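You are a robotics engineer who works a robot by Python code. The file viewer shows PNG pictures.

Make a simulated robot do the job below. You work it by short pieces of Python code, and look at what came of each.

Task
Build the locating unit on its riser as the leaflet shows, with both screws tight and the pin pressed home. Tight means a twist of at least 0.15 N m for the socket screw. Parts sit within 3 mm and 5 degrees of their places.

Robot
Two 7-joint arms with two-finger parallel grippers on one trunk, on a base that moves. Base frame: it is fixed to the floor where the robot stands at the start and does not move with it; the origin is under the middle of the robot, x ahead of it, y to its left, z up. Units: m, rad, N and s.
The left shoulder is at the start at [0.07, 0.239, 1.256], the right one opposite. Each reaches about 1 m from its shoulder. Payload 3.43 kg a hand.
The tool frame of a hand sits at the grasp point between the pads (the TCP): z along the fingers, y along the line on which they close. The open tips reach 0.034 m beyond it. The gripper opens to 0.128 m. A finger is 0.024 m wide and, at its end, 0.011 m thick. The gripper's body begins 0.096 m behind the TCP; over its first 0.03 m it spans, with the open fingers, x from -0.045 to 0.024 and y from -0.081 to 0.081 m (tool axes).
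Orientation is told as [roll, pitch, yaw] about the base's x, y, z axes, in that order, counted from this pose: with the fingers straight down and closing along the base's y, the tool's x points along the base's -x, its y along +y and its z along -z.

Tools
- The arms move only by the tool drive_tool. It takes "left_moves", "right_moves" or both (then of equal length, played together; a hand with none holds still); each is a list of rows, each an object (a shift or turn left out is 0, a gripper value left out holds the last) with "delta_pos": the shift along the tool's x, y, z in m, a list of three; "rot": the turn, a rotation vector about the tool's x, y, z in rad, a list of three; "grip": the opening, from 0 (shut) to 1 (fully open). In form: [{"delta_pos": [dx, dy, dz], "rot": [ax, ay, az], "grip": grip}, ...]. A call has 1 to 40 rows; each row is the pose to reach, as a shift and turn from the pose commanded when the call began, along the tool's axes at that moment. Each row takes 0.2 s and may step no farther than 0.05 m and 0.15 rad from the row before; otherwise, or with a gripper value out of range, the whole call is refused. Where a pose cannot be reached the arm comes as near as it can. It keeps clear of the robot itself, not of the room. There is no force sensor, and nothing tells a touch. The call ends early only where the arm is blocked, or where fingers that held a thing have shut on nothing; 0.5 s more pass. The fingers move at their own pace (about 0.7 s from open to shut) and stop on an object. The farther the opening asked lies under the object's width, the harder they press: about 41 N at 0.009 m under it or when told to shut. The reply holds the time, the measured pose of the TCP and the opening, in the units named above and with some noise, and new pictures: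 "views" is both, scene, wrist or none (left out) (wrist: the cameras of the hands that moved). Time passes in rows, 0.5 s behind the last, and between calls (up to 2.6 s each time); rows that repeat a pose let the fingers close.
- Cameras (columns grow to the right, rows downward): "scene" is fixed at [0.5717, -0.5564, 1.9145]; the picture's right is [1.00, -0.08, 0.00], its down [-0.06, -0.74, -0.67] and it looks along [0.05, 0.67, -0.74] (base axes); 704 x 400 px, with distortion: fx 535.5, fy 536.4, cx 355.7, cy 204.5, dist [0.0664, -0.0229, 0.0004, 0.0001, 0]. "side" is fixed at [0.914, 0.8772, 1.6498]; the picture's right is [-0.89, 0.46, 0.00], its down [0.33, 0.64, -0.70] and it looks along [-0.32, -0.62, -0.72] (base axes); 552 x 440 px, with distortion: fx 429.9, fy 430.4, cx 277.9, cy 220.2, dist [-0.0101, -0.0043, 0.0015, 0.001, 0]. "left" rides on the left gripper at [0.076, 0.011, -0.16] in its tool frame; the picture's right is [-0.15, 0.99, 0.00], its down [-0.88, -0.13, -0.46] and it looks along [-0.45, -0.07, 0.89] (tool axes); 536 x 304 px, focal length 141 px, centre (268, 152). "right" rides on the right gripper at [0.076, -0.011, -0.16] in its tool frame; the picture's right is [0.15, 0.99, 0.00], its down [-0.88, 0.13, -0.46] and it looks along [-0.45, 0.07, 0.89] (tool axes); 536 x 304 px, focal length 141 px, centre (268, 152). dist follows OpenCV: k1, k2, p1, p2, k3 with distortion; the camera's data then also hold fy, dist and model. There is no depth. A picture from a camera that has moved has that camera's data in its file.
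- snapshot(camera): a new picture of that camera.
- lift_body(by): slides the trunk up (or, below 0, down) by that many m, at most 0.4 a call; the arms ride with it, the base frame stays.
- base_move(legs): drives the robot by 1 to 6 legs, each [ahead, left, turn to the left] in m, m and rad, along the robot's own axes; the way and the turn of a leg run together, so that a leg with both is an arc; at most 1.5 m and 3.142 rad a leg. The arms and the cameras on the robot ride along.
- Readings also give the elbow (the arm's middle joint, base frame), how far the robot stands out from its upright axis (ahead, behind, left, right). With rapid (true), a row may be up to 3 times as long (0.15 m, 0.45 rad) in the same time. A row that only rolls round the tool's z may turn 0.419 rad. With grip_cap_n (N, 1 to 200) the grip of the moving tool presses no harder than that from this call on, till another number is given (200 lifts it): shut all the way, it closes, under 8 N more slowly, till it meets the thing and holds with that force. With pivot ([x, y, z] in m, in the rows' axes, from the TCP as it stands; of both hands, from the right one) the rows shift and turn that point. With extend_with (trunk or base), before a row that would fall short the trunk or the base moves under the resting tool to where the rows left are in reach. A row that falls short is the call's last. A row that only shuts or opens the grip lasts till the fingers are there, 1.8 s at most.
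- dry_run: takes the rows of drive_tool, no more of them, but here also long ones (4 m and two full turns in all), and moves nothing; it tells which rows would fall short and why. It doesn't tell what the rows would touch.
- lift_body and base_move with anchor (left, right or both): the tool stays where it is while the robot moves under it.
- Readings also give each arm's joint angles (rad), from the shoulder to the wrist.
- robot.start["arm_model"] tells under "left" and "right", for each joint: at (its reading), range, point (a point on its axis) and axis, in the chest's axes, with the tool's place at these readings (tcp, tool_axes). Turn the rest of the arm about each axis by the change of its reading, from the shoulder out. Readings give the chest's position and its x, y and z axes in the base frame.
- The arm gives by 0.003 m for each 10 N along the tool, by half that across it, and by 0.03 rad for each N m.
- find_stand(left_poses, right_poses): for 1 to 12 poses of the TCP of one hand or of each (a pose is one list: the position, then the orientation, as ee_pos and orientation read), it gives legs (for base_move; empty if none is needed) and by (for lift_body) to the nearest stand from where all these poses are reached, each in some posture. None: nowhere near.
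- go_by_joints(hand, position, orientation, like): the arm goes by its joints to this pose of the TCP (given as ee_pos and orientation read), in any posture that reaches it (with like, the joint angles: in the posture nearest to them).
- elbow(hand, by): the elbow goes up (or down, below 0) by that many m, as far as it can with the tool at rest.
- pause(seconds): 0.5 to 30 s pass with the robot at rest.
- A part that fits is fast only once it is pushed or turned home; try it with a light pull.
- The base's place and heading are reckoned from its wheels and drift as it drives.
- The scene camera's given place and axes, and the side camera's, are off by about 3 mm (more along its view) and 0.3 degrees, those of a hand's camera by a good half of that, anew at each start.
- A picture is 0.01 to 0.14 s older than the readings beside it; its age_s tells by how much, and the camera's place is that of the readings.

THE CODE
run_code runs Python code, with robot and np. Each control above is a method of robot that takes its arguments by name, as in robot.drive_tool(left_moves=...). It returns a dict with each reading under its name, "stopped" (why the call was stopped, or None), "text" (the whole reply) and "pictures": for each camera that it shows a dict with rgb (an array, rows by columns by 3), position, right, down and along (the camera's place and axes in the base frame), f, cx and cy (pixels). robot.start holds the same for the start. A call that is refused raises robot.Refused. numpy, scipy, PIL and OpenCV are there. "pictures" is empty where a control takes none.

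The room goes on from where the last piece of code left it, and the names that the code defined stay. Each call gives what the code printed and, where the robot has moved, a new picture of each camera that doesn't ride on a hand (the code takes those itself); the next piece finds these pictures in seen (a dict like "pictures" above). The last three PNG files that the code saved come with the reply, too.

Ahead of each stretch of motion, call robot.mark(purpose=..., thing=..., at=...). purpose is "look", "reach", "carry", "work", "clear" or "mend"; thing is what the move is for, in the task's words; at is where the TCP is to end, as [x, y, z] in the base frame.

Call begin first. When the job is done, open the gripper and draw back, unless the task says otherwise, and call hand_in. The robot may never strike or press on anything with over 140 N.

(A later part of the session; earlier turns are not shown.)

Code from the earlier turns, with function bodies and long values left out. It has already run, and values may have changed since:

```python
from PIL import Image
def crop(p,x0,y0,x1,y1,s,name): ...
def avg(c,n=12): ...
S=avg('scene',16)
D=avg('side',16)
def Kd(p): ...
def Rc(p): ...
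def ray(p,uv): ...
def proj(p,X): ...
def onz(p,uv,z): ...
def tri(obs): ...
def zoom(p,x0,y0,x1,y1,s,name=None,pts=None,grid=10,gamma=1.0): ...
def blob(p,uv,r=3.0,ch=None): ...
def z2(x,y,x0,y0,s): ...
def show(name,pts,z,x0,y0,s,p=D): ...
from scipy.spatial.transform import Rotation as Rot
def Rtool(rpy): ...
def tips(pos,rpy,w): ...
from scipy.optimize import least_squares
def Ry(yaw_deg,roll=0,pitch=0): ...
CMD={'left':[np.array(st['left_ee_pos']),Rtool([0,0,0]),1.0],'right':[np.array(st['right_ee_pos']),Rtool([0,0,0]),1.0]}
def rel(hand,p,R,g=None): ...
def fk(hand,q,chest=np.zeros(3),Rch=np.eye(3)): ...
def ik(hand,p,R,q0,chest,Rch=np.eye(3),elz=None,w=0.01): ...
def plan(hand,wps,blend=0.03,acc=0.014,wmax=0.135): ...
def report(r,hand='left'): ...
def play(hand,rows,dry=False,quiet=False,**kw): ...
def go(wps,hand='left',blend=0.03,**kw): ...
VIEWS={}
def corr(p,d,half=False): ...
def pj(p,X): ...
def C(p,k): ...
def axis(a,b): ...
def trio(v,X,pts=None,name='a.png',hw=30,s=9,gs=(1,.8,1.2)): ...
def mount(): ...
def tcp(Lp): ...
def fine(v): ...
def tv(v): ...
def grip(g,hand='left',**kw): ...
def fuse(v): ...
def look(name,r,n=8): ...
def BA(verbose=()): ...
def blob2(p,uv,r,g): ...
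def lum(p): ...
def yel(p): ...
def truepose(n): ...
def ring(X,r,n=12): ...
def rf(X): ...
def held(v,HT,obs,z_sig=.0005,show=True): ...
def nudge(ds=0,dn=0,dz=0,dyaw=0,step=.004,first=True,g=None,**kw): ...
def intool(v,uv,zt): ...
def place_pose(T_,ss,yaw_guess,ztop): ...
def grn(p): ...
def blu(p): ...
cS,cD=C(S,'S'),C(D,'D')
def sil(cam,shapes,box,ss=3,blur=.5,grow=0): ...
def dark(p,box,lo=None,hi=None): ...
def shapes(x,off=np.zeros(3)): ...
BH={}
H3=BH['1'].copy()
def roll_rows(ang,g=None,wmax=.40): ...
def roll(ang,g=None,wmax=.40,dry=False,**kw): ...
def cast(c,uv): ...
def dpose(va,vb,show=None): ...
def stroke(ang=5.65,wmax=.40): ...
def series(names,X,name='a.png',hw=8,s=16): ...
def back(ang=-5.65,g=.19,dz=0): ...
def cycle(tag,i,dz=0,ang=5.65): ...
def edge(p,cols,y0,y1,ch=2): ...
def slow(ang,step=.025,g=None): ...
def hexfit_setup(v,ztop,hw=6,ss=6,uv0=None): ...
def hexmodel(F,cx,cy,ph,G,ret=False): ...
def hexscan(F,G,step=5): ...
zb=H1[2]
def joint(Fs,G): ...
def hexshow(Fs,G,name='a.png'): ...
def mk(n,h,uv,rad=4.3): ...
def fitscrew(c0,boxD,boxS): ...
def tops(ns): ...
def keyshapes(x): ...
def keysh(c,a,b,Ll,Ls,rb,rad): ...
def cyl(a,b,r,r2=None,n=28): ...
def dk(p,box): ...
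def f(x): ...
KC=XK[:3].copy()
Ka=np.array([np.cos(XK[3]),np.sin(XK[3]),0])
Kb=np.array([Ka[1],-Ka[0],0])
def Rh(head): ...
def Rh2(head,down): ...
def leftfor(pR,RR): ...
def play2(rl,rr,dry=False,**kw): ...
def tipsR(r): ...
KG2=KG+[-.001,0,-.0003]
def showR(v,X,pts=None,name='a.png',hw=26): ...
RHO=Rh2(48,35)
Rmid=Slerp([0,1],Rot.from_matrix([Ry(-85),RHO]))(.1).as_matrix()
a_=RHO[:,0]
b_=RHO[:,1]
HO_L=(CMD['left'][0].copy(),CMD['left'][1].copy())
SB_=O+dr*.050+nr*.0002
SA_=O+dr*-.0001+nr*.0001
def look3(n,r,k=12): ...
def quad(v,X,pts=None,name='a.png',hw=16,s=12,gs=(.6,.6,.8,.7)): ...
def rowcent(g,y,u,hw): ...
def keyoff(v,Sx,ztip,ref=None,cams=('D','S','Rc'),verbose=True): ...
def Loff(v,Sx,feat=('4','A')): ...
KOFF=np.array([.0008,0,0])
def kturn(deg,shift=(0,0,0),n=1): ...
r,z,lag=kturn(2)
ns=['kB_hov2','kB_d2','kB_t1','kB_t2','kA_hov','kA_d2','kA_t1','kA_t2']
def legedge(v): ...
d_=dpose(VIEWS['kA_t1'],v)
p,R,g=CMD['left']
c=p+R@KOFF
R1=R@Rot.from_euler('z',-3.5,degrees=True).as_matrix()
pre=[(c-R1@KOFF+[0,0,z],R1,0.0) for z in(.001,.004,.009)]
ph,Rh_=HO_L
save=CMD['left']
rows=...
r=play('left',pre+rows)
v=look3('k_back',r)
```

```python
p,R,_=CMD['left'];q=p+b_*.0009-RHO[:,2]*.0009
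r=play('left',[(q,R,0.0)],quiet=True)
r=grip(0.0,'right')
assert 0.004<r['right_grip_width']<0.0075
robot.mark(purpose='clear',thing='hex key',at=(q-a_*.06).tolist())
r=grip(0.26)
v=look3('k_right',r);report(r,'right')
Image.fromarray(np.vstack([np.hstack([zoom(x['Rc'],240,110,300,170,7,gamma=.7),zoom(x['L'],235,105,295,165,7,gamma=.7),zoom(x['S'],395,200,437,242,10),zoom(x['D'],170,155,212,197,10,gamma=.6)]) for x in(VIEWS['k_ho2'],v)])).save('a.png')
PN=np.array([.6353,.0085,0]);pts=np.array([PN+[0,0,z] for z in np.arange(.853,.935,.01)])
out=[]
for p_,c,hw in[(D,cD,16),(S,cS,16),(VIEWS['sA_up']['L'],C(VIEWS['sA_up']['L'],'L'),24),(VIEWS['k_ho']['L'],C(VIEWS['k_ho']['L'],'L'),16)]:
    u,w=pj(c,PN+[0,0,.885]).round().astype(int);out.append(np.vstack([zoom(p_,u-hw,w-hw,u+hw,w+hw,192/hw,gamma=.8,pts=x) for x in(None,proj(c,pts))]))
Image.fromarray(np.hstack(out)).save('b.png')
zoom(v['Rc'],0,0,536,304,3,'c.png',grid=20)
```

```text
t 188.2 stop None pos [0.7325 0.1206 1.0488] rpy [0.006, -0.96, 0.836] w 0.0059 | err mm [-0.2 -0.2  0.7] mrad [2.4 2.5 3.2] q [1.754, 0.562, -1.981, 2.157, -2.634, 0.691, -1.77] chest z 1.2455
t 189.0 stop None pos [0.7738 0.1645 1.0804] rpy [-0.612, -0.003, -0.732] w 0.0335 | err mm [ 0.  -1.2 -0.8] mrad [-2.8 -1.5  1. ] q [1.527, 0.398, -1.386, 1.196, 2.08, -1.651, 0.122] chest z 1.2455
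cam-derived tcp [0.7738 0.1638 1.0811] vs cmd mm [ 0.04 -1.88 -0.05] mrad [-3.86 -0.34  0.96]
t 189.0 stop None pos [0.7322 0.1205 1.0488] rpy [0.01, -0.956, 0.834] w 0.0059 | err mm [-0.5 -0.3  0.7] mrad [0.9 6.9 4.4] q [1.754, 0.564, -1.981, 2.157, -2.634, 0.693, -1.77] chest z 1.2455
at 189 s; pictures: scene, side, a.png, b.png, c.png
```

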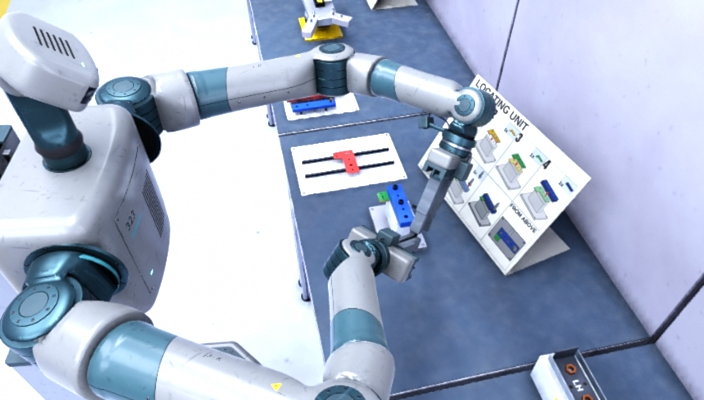

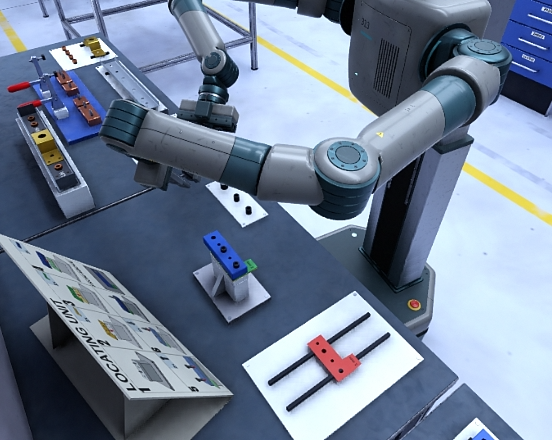

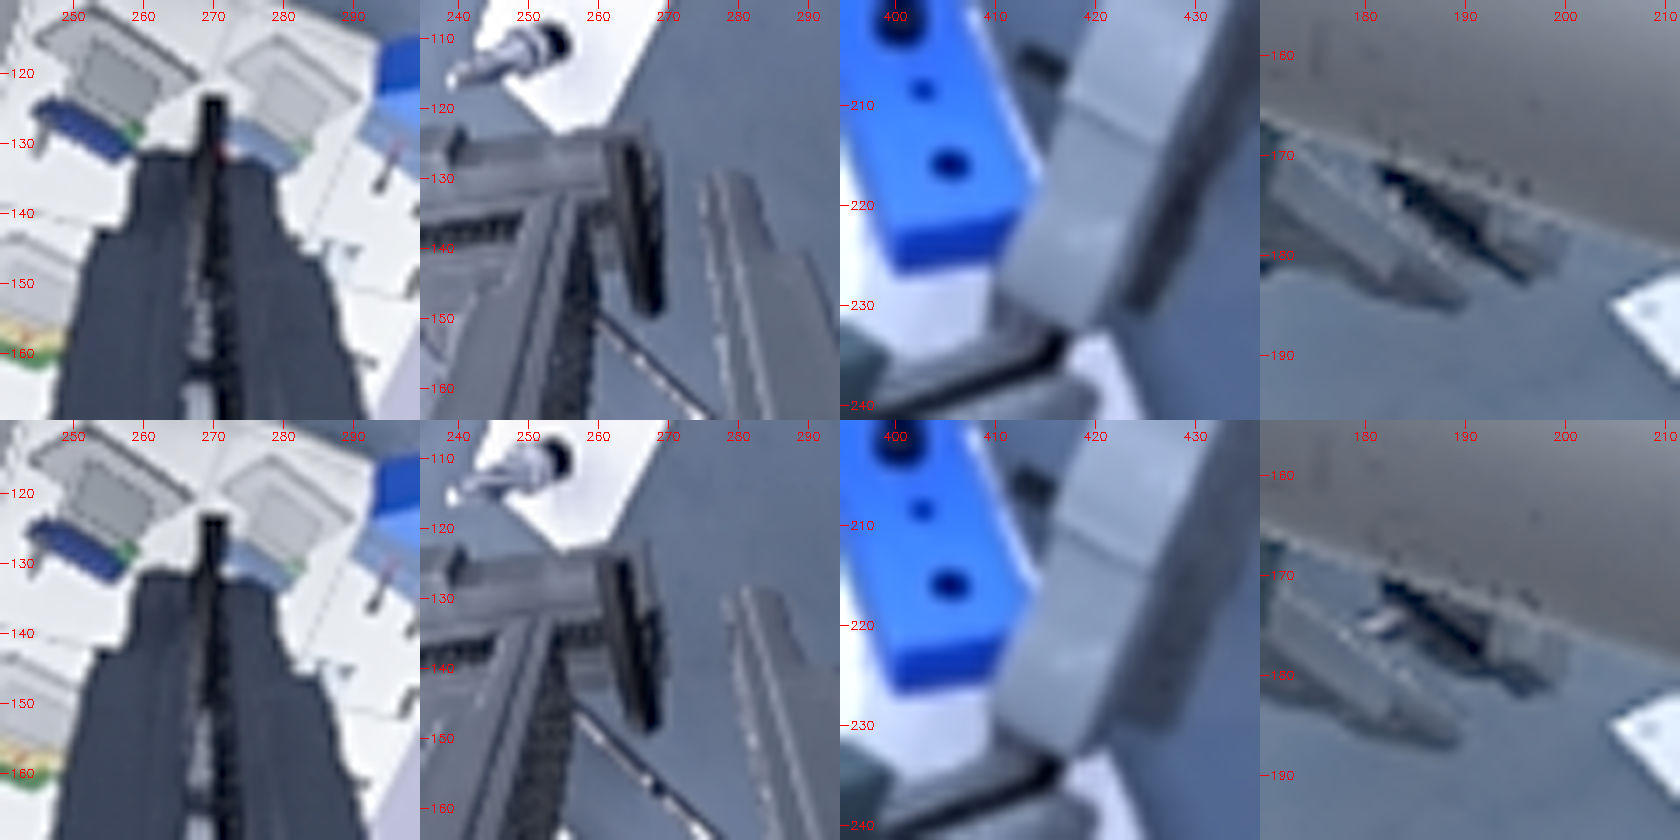

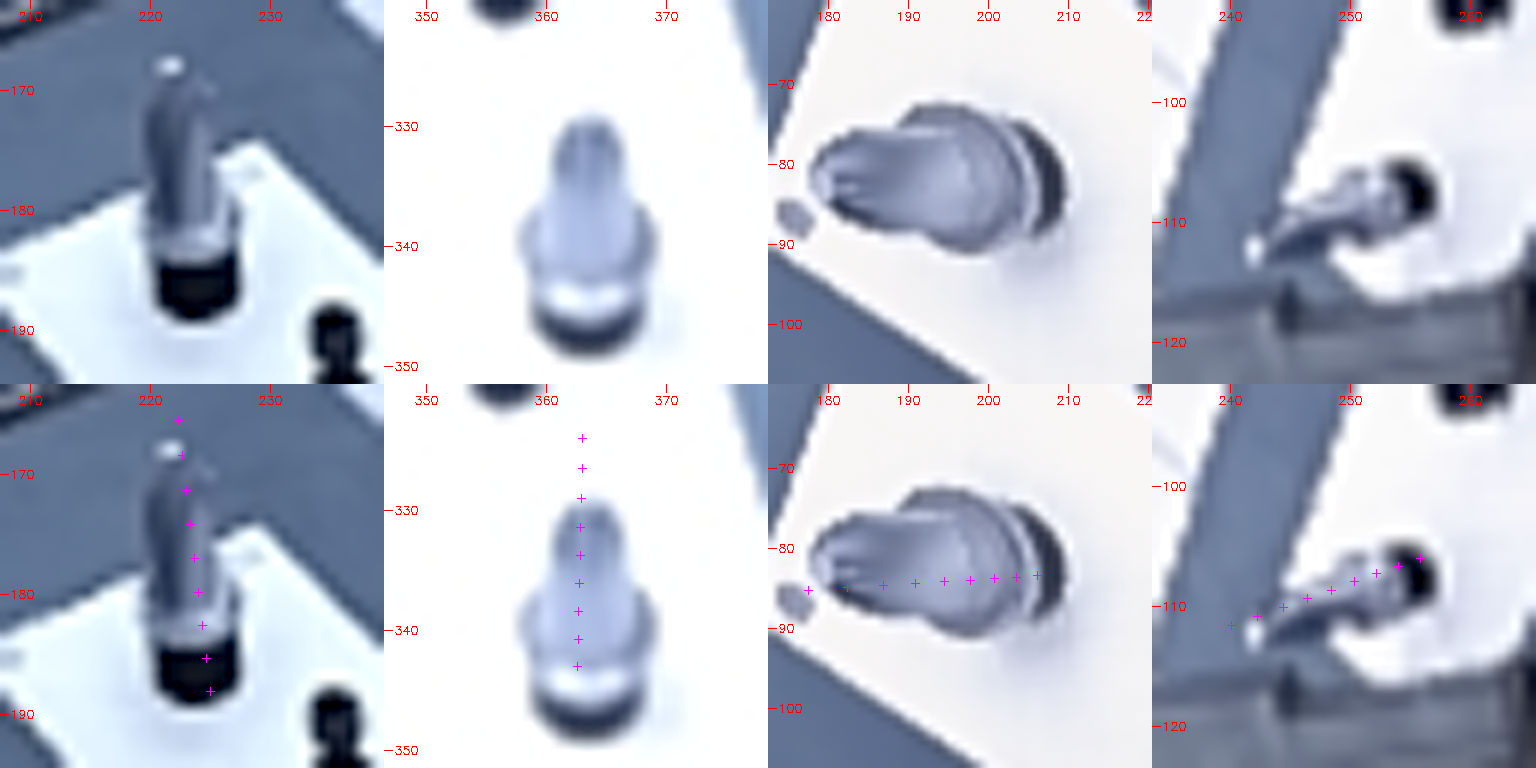

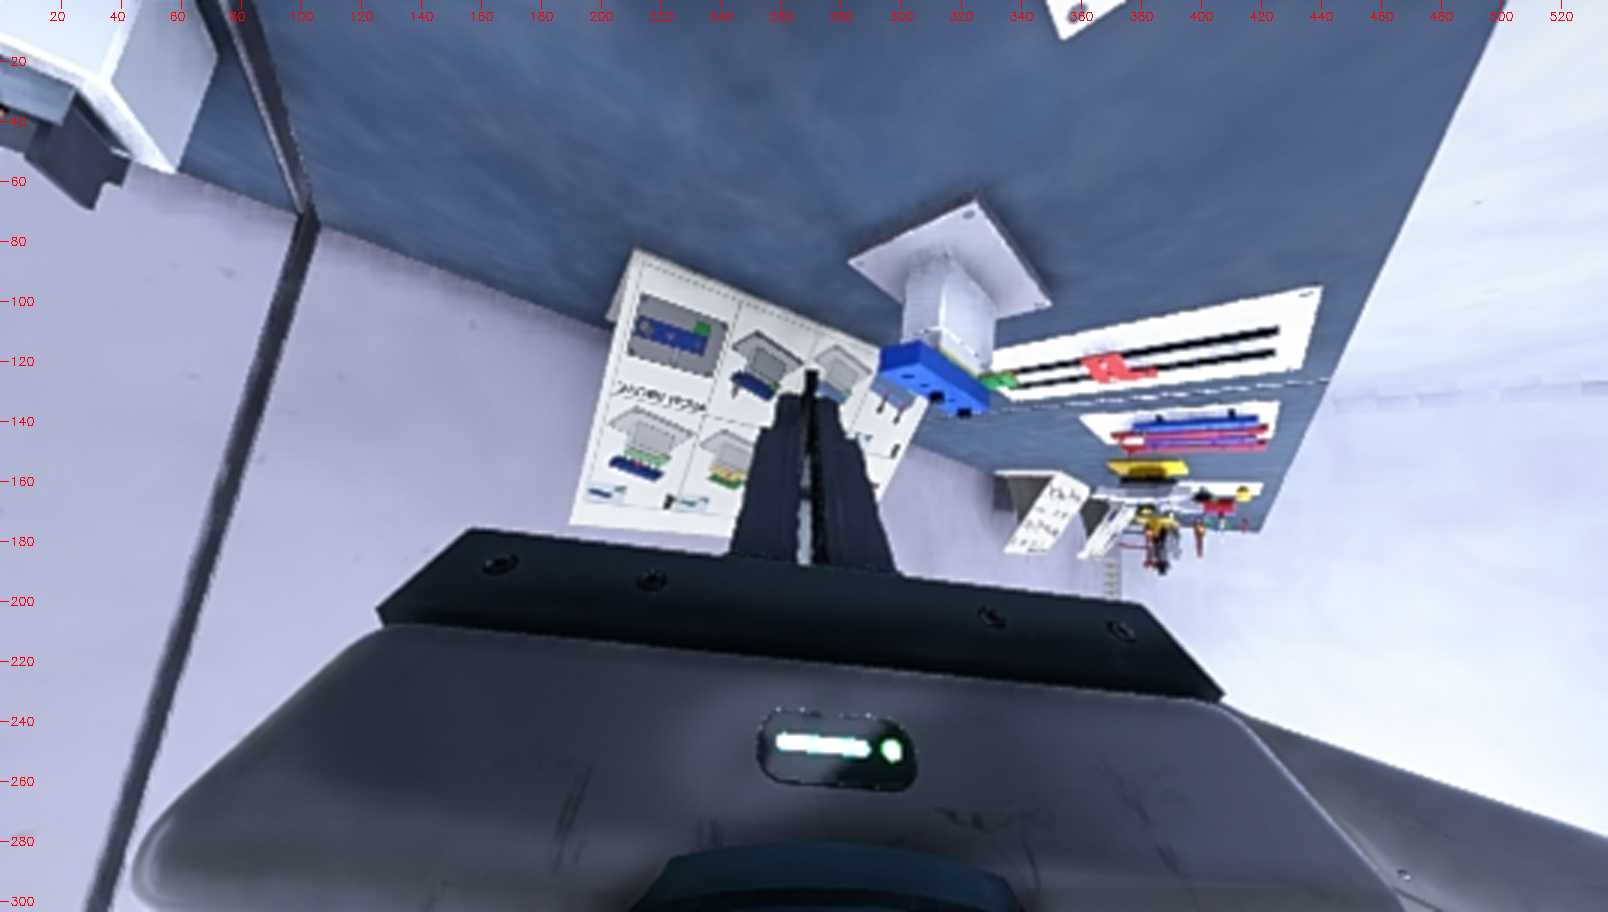

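```python
p,R,_=CMD['left']
rl=plan('left',[(p-a_*.062,R,None,.025),([.75,.335,1.11],-72,.3,.04)],.015)
rr=plan('right',[(KG2+[0,0,.045],Rmid,None,.04),(KG2+[0,0,.018],-85,None,.015),(KG2+[0,0,.0006],-85,None,.007)],.015)
rr=[tuple(CMD['right'])]*5+rr
r=play2(rl,rr,dry=True);assert 'every row' in r['text']
robot.mark(purpose='carry',thing='hex key',at=KG2.tolist())
r=play2(rl,rr)
v=look3('k_put',r,8);showR(v,KC+Ka*.05,np.array([KC+Ka*.092,KC+Kb*.033]))
```

```text
29 rows every row is in reach
t 196.0 stop None pos [0.7497 0.3343 1.1103] rpy [-0.002, -0.004, -1.254] w 0.0394 | err mm [-0.3 -0.7  0.3] mrad [-4.4  0.7  2.6] q [1.705, 0.705, -1.48, 1.688, 1.693, -1.728, -0.255] chest z 1.2408
t 196.0 stop None pos [0.7761 0.1124 0.8848] rpy [-0.004, -0.001, -1.484] w 0.0059 | err mm [-0.1  1.2  1. ] mrad [-1.3  3.9 -0.5] q [1.384, 0.187, -1.593, 1.347, -1.74, 1.475, -0.487] chest z 1.2408
cam-derived tcp [0.7482 0.334  1.1087] vs cmd mm [-1.78 -1.03 -1.29] mrad [-4.08 -0.06  3.46]
at 196 s; pictures: scene, side, a.png
```

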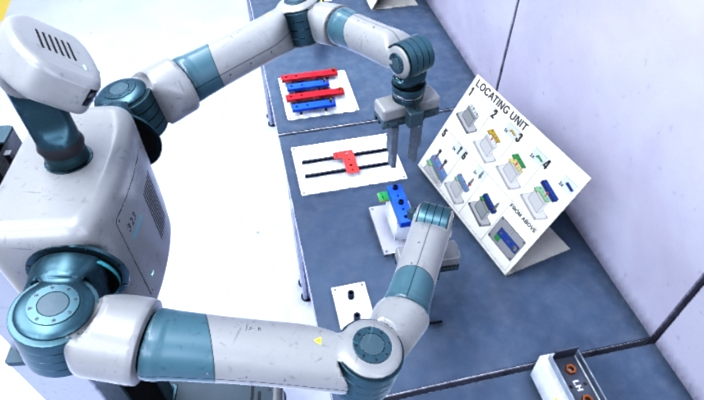

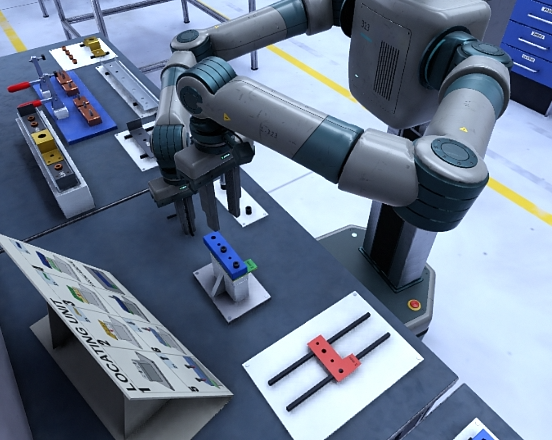

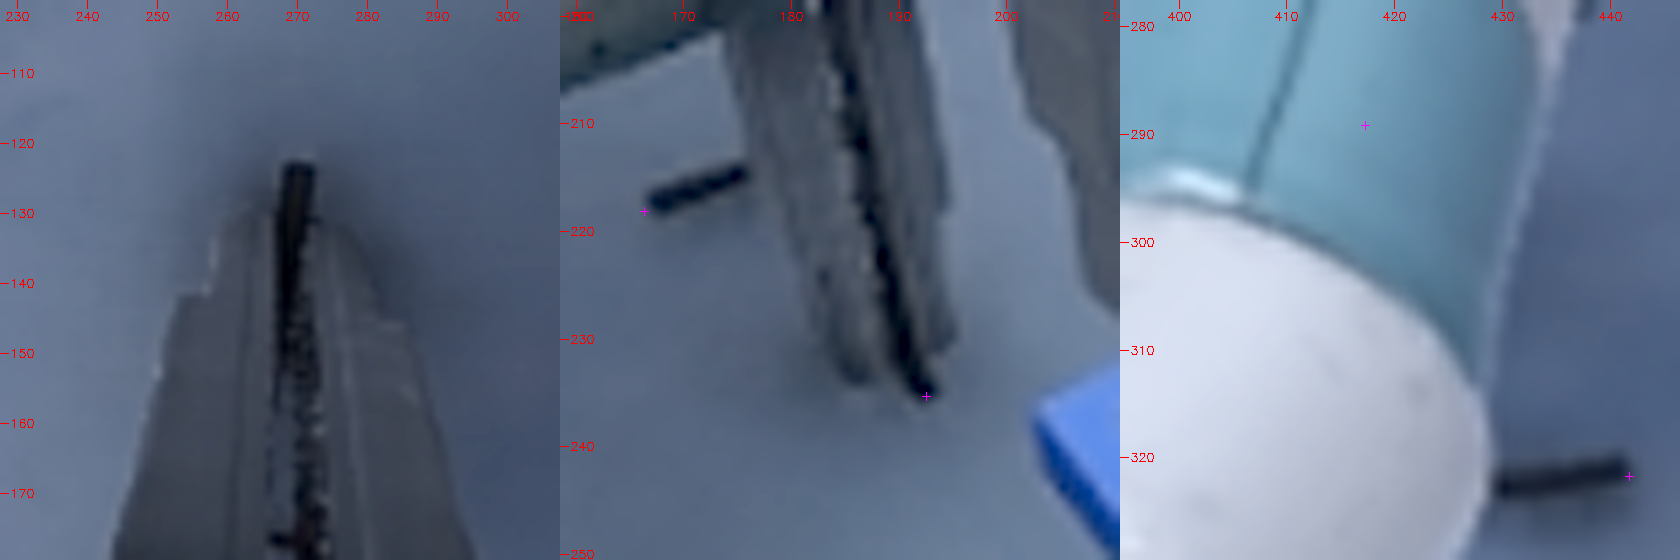

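```python
Z=np.array([0,0,1.])
def pinsh(x,off=np.zeros(3)):
    c=np.array([x[0],x[1],0])+off
    return [cyl(c+Z*.853,c+Z*x[2],x[3]),cyl(c+Z*x[2],c+Z*(x[2]+x[4]),x[5]),cyl(c+Z*x[2],c+Z*x[6],x[7]),cyl(c+Z*x[6],c+Z*x[8],x[7],x[9])]
def notwhite(p,box,t0,t1):
    g=p['f32'][box[1]:box[3],box[0]:box[2],0];from scipy.ndimage import binary_fill_holes,binary_erosion,binary_closing
    e=np.clip((np.percentile(g,90)-g-t0)/(t1-t0),0,1);m=binary_erosion(binary_fill_holes(binary_closing(e>.5,iterations=2)));return np.maximum(e,m)
data=[(cS,notwhite(S,(354,325,373,353),0,55),(354,325,373,353),None),(cD,dark(D,(217,186,231,192)),(217,186,231,192),None),
      (C(VIEWS['sA_up']['L'],'L'),notwhite(VIEWS['sA_up']['L'],(179,68,214,96),25,90),(179,68,214,96),10),(C(VIEWS['sB_at']['L'],'L'),notwhite(VIEWS['sB_at']['L'],(212,98,243,128),25,90),(212,98,243,128),12)]
def f(x): return np.r_[np.concatenate([(sil(c,pinsh(x,np.zeros(3) if j is None else np.r_[x[j:j+2],0]),b)-d).ravel() for c,d,b,j in data]),x[10:]*600,(x[4]-.005)*300]
s=least_squares(f,[.637,.004,.87,.0105,.005,.0125,.9,.008,.92,.003,0,0,0,0],x_scale=.001);XP=s.x;print((XP*1e3).round(1))
pts=np.vstack([ring(np.r_[XP[:2],XP[2]+XP[4]],XP[5]),ring(np.r_[XP[:2],.853],XP[3]),np.r_[XP[:2],XP[8]]])
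out=[]
for p_,c,hw in[(D,cD,16),(S,cS,16),(VIEWS['sA_up']['L'],C(VIEWS['sA_up']['L'],'L'),24),(VIEWS['sB_at']['L'],C(VIEWS['sB_at']['L'],'L'),16)]:
    u,w=pj(c,np.r_[XP[:2],.885]).round().astype(int);out.append(zoom(p_,u-hw,w-hw,u+hw,w+hw,192/hw,gamma=.8,pts=proj(c,pts)))
Image.fromarray(np.hstack(out)).save('a.png')
```

```text
[ 6.367e+02  3.600e+00  8.708e+02  1.150e+01  5.100e+00  1.290e+01
  9.034e+02  7.700e+00  9.106e+02  6.300e+00  3.000e-01  2.000e-01
 -7.000e-01  8.000e-01]
at 196 s; pictures: a.png
```

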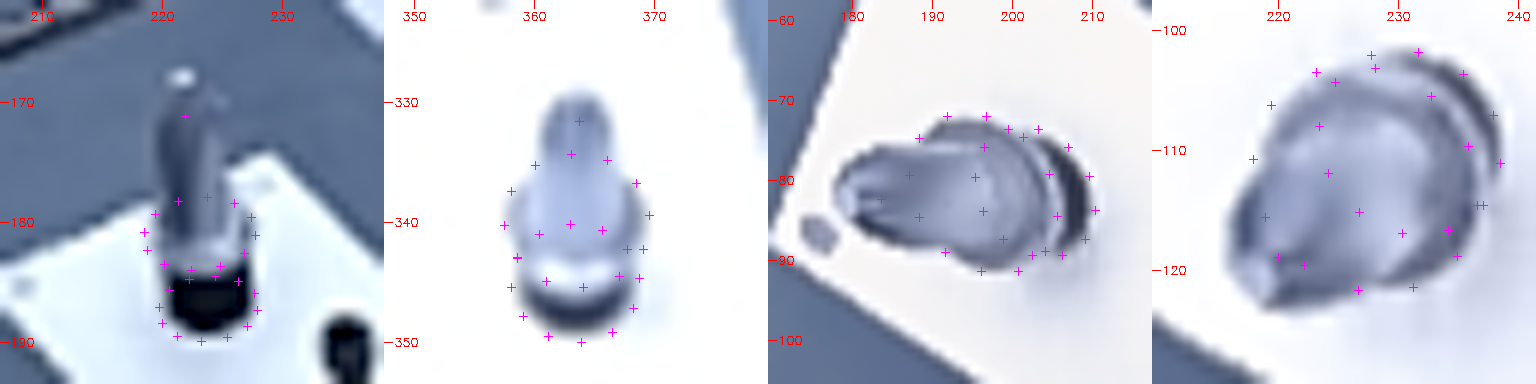

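```python
robot.mark(purpose='clear',thing='hex key',at=[.50,-.26,1.12])
r=grip(.22,'right')
rr=plan('right',[(KG2+[0,0,.08],None,None,.025),([.66,-.06,1.06],None,None,.045),([.50,-.26,1.12],None,.6,.045)],.03)
g=np.array([XP[0],XP[1]+.0004,.9158])
rl=plan('left',[(g+[0.005,0.01,.085],-75,None,.04),(g+[0,0,.04],-75,None,.025),(g,-75,None,.015)],.025)
n0=6
r=play('right',rr,dry=True);assert 'every row' in r['text']
r=play('left',rl,dry=True);assert 'every row' in r['text']
r=play('right',rr)
robot.mark(purpose='reach',thing='pin',at=g.tolist())
r=play('left',rl)
v=look('p_at',r);p,R=tcp(v['L'])
trio(v,np.r_[XP[:2],.885],np.vstack([tv(v),ring(p+R@[0,0,.0358],.012)]),hw=18,s=14,gs=(.8,.7,.9))
trio(v,KC+Ka*.04,np.array([KC+Ka*.092,KC+Kb*.033]),hw=30,s=7,name='b.png')
```

```text
t 196.6 stop None pos [0.7776 0.1113 0.8838] rpy [-0.004, -0.001, -1.485] w 0.0279 | err mm [ 1.4  0.1 -0. ] mrad [-1.3  3.9 -1.5] q [1.384, 0.187, -1.593, 1.347, -1.74, 1.477, -0.489] chest z 1.2408
17 rows every row is in reach
16 rows left hand would fall short: row 7, 8, 9, 10, 11, 12, 13, 14, 15, 16 (row 7: the arm would meet the other arm; short by 0.011 m and 0.0 rad; another posture of the arm reaches the last pose; with extend_with the robot looks for a place from which the rows are in reach)
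Traceback (most recent call last):
  File "code78", line 9, in <module>
    r=play('left',rl,dry=True);assert 'every row' in r['text']
                                      ^^^^^^^^^^^^^^^^^^^^^^^^
AssertionError
at 197 s; pictures: scene, side
```

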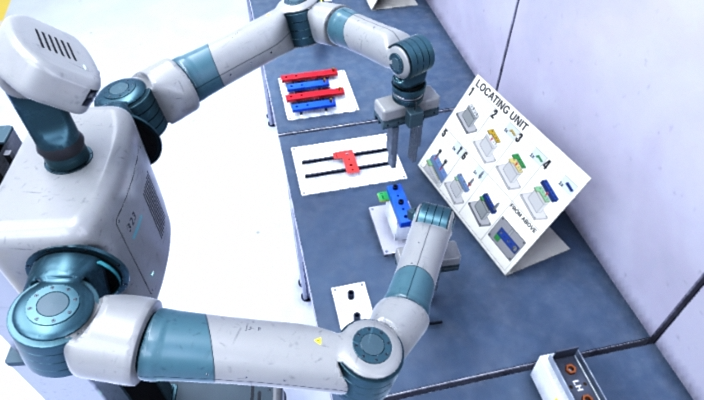

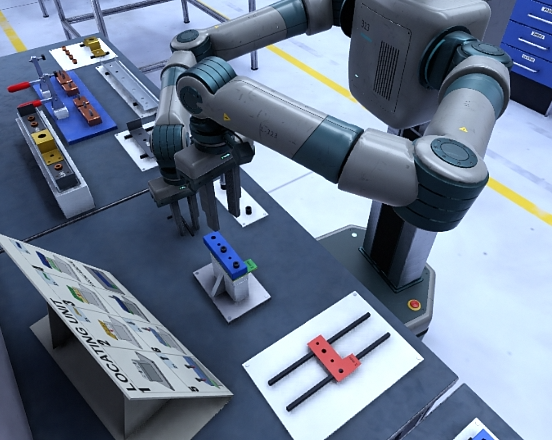

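```python
r=play('right',rr)
r=play('left',rl,dry=True);assert 'every row' in r['text']
robot.mark(purpose='reach',thing='pin',at=g.tolist())
r=play('left',rl)
v=look('p_at',r);p,R=tcp(v['L'])
trio(v,np.r_[XP[:2],.885],np.vstack([tv(v),ring(p+R@[0,0,.0358],.012)]),hw=18,s=14,gs=(.8,.7,.9))
trio(v,KC+Ka*.04,np.array([KC+Ka*.092,KC+Kb*.033]),hw=30,s=7,name='b.png')
```

```text
t 201.1 stop None pos [ 0.5015 -0.26    1.1217] rpy [-0.006, 0.0, -1.484] w 0.0748 | err mm [1.5 0.  1.7] mrad [-0.5  6.  -0.5] q [1.688, 1.302, -1.281, 2.402, -1.246, 1.817, -0.515] chest z 1.2406
16 rows every row is in reach
t 205.5 stop None pos [0.6363 0.0028 0.9157] rpy [-0.003, 0.001, -1.311] w 0.0394 | err mm [-0.4 -1.2 -0.1] mrad [ 0.2  3.2 -2. ] q [1.449, 0.073, -1.656, 1.689, 1.436, -1.492, 0.316] chest z 1.2396
cam-derived tcp [0.6356 0.0024 0.9155] vs cmd mm [-1.15 -1.65 -0.31] mrad [-0.03  1.82 -2.63]
at 205 s; pictures: scene, side, a.png, b.png
```

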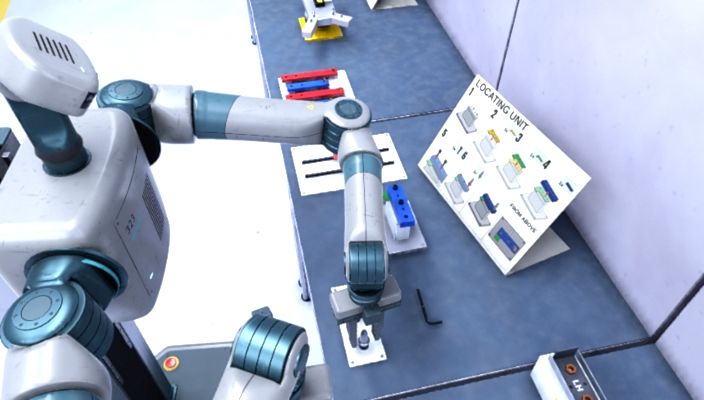

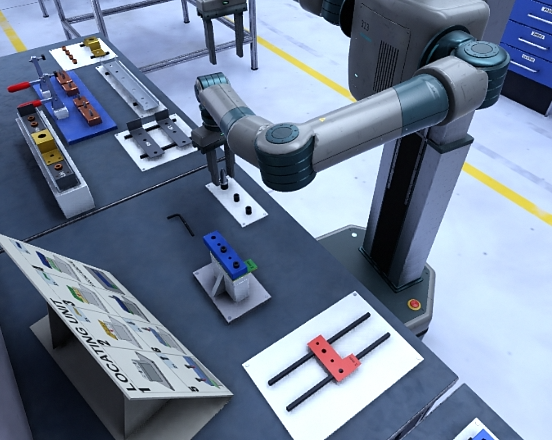

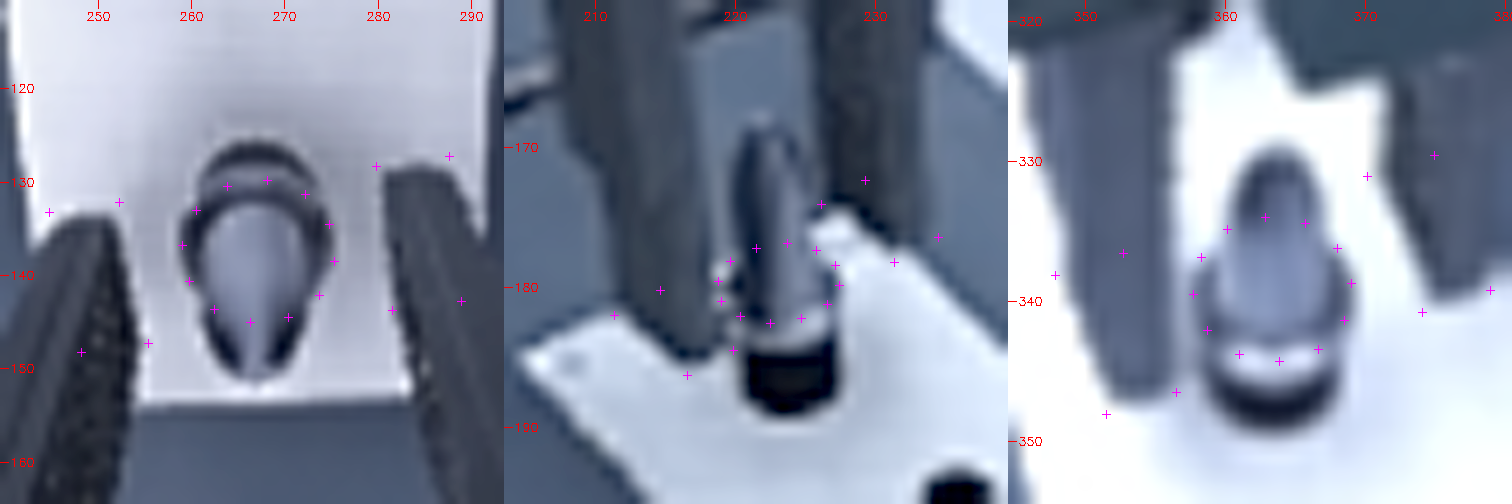

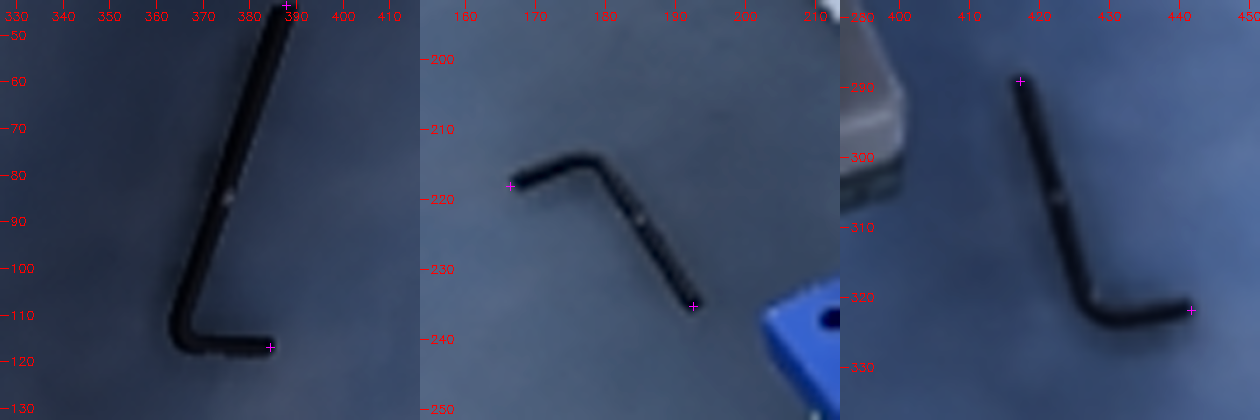

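```python
p,R,_=CMD['left'];p=p+[0,0,.0022]
r=play('left',[(p,R,.26),(p,R,0.0)])
assert 0.012<r['left_grip_width']<0.02
v=look('p_grip',r)
tgt=np.r_[H3[:2],zb+.034+.031+.006]
robot.mark(purpose='carry',thing='pin',at=[H3[0],H3[1],1.008])
m2=p*.55+tgt*.45;m2[2]=1.045
rows=plan('left',[(p+[0,0,.05],None,None,.018),(m2,None,None,.04),(tgt+[0,0,.022],None,None,.035),(tgt,None,None,.01)],blend=.02)
r=play('left',rows)
v=look('p_hov',r,12);p,R=tcp(v['L'])
pts=np.array([p+R@[0,0,z] for z in(.037,.043,.055,.065)]+[H3])
trio(v,p+R@[0,0,.05],pts,hw=16,s=16,gs=(.7,.7,.9));trio(v,p+R@[0,0,.05],None,hw=16,s=16,gs=(.7,.7,.9),name='b.png')
```

```text
t 206.1 stop None pos [0.6367 0.0038 0.9176] rpy [-0.003, 0.001, -1.311] w 0.0146 | err mm [-0.  -0.2 -0.4] mrad [ 0.2  3.2 -2. ] q [1.45, 0.073, -1.653, 1.689, 1.44, -1.494, 0.314] chest z 1.2395
cam-derived tcp [0.6368 0.0013 0.9172] vs cmd mm [ 0.09 -2.7  -0.76] mrad [ 0.32  3.82 -3.21]
t 209.5 stop None pos [0.7582 0.2667 1.0376] rpy [-0.003, 0.001, -1.311] w 0.0146 | err mm [0.5 0.5 1.8] mrad [ 0.2  3.2 -2. ] q [1.606, 0.578, -1.531, 1.663, 1.604, -1.628, -0.223] chest z 1.2409
cam-derived tcp [0.7583 0.2667 1.0358] vs cmd mm [0.59 0.55 0.02] mrad [ 2.21  3.06 -1.54]
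at 210 s; pictures: scene, side, a.png, b.png
```

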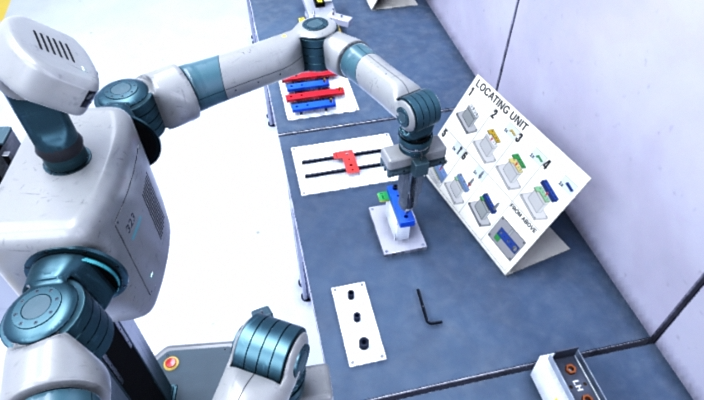

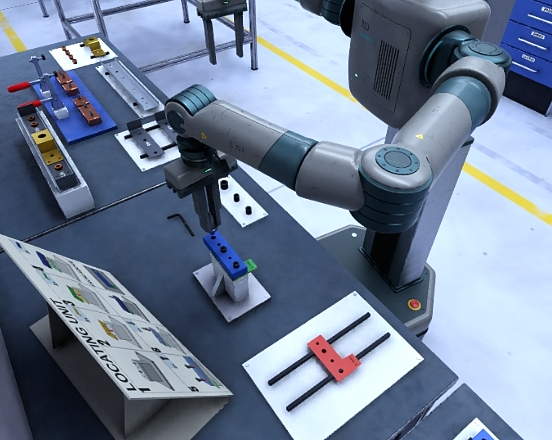

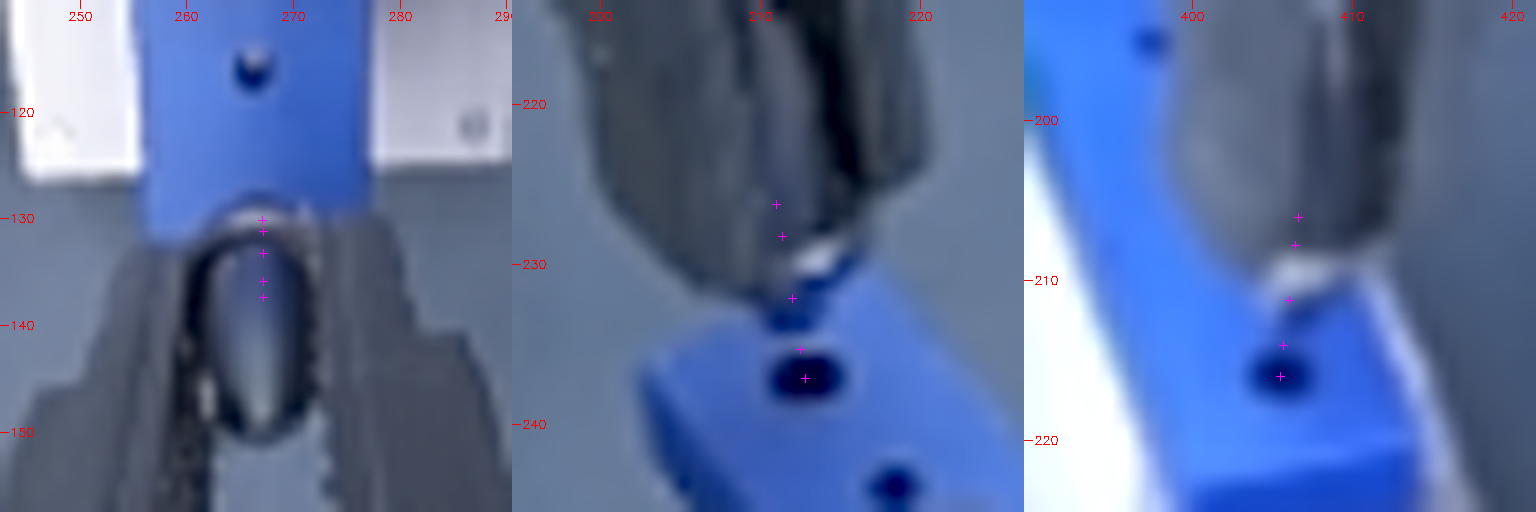

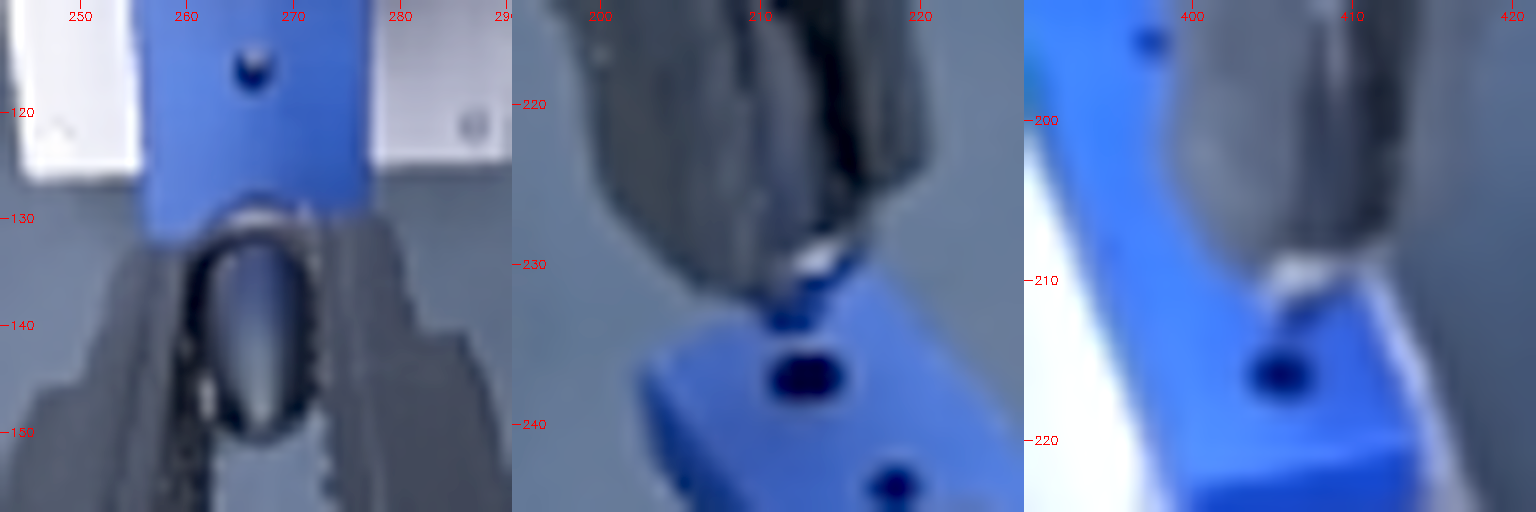

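```python
va=VIEWS['p_at'];pa,Ra=tcp(va['L']);ca=C(va['L'],'L')
# outline points of sleeve foot and collar in the hand picture
g_=lum(va['L']);from scipy.ndimage import map_coordinates
def rim(g_,c,angs,r0,r1):
    out=[]
    for a in np.radians(angs):
        rs=np.arange(r0,r1,.05);d=np.array([np.sin(a),-np.cos(a)]);pr=map_coordinates(g_,[c[1]+rs*d[1],c[0]+rs*d[0]],order=3);i=np.argmax(np.gradient(pr));out.append(np.array(c)+rs[i]*d)
    return np.array(out)
def circ(P_):
    s=least_squares(lambda x:np.linalg.norm(P_-x[:2],axis=1)-x[2],[0,0,11]);return s.x.round(2),s.fun.std().round(2)
e=rim(g_,(266.8,132.3),np.arange(-65,66,10),5,9);print('sleeve foot',circ(np.array([intool(va,u,pa[2]-.8532)[:2]*1e3 for u in e])))
e=rim(g_,(267.1,137.3),list(range(-120,-54,8))+list(range(56,121,8)),6.5,10)
for zt in(.034,.037): print('collar',zt,circ(np.array([intool(va,u,zt)[:2]*1e3 for u in e])))
for n in('p_at','p_grip','p_hov'):
    e=rim(lum(VIEWS[n]['L']),(266.8,146.5),np.arange(140,221,10),3,7);print(n,'tip rim',e.mean(0).round(2))
cL=C(v['L'],'L');p,R=tcp(v['L'])
for nm,X,rr,gg in(('dowel',np.r_[BH['2'][:2],zb],3.2,None),('headB',np.r_[SB_[:2],zb+.0035],5.5,1),('headA',np.r_[SA_[:2],zb+.0035],6,1),('dowel4',np.r_[BH['4'][:2],zb],3.5,None)):
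    im=np.clip(v['L']['f32'][...,2]-.8*v['L']['f32'][...,0],1,None);uv=blob2(v['L'],pj(cL,X),rr,im)
    d=(p+R@[0,0,.058]-(onz(cL,uv,X[2])-X)-H3)*1e3;d[2]=0;print(nm,'tool axis minus hole, tool xy',(R.T@d)[:2].round(2))
```

```text
sleeve foot (array([-0.68, -0.59, 10.98]), np.float64(0.15))
collar 0.034 (array([ 1.84, -0.13, 12.03]), np.float64(0.22))
collar 0.037 (array([ 0.7 , -0.31, 12.21]), np.float64(0.23))
p_at tip rim [266.81 151.04]
p_grip tip rim [266.84 150.87]
p_hov tip rim [266.84 150.9 ]
dowel tool axis minus hole, tool xy [0.46 1.05]
headB tool axis minus hole, tool xy [0.89 0.88]
headA tool axis minus hole, tool xy [0.6  1.04]
dowel4 tool axis minus hole, tool xy [0.66 1.12]
at 210 s; pictures: none, as the robot has not moved
```

```python
p,R,_=CMD['left'];q=p+R@[.0002,-.00065,0]
r=play('left',[(np.r_[q[:2],z],R,0.0) for z in (1.032,1.027,1.024,1.0215,1.019,1.016,1.013,1.010)])
v=look('p_in',r,12);p,R=tcp(v['L'])
def tiprim(v): return rim(lum(v['L']),(266.8,146.5),np.arange(140,221,10),3,8).mean(0).round(2)
print(tiprim(v))
trio(v,H3+[0,0,.01],None,hw=16,s=16,gs=(.7,.7,.9))
```

```text
t 211.5 stop None pos [0.7569 0.2657 1.0154] rpy [-0.001, 0.0, -1.311] w 0.0146 | err mm [-0.1 -0.5  5.4] mrad [-0.3  1.  -2. ] q [1.571, 0.579, -1.539, 1.669, 1.571, -1.6, -0.222] chest z 1.2398
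cam-derived tcp [0.7582 0.2646 1.0149] vs cmd mm [ 1.21 -1.57  4.91] mrad [ 1.1   0.62 -3.5 ]
[266.84 150.92]
at 211 s; pictures: scene, side, a.png
```

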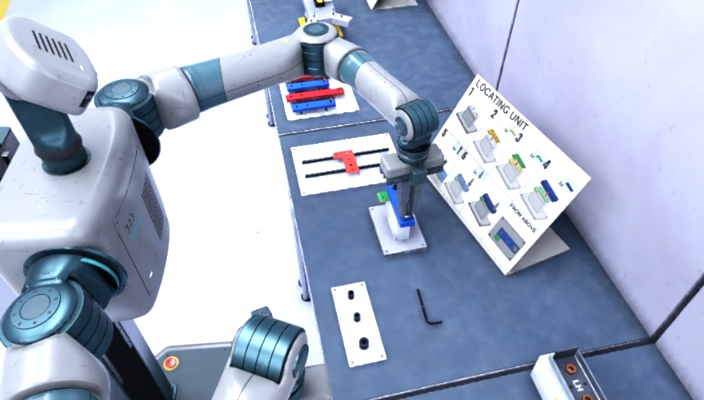

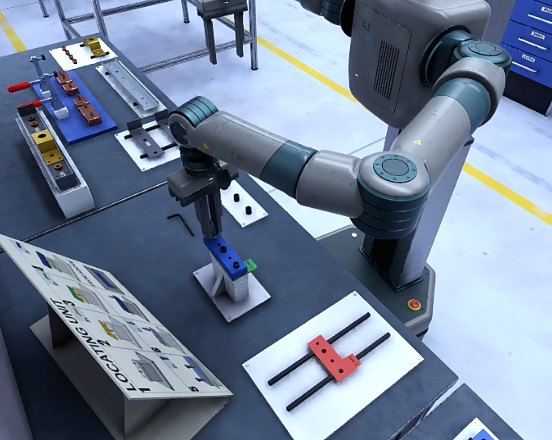

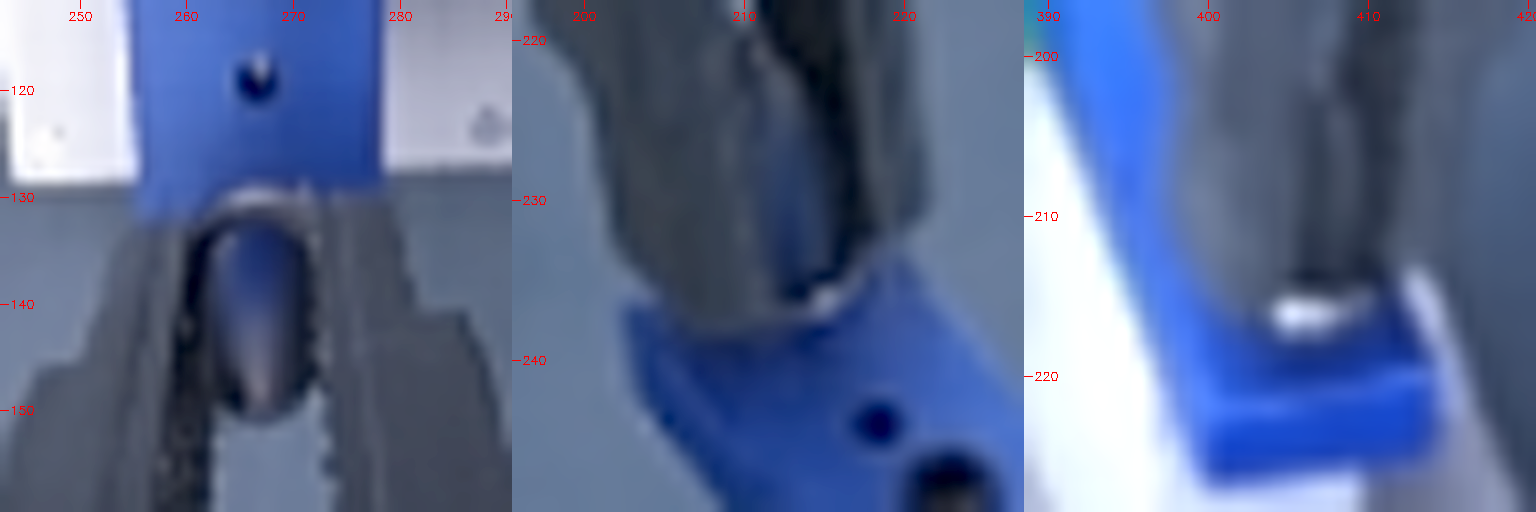

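```python
robot.mark(purpose='work',thing='pin',at=[H3[0],H3[1],1.007])
p,R,_=CMD['left']
r=play('left',[(np.r_[p[:2],z],R,0.0) for z in (1.008,1.006,1.004,1.002,1.000,0.998)])
v=look('p_pr1',r,12);print(tiprim(v));dpose(VIEWS['p_in'],v)
trio(v,H3+[0,0,.01],None,hw=16,s=16,gs=(.7,.7,.9));trio(v,H3+[0,0,.01],ring(H3,.012,16),hw=16,s=16,gs=(.7,.7,.9),name='b.png')
```

```text
t 212.9 stop None pos [0.7578 0.266  1.0076] rpy [0.001, 0.002, -1.31] w 0.0146 | err mm [ 0.8 -0.2  9.6] mrad [ 2.2 -0.4 -1. ] q [1.56, 0.578, -1.541, 1.665, 1.56, -1.595, -0.223] chest z 1.2404
cam-derived tcp [0.7577 0.2656 1.0088] vs cmd mm [ 0.68 -0.58 10.79] mrad [ 0.3  -1.07 -2.18]
[266.84 150.93]
dpose mm [-0.04 -0.03 -5.64] mrad [ 0.63 -0.55 -0.19] n 192 sig px 0.07 sd z,yaw [0.05 0.1 ]
at 213 s; pictures: scene, side, a.png, b.png
```

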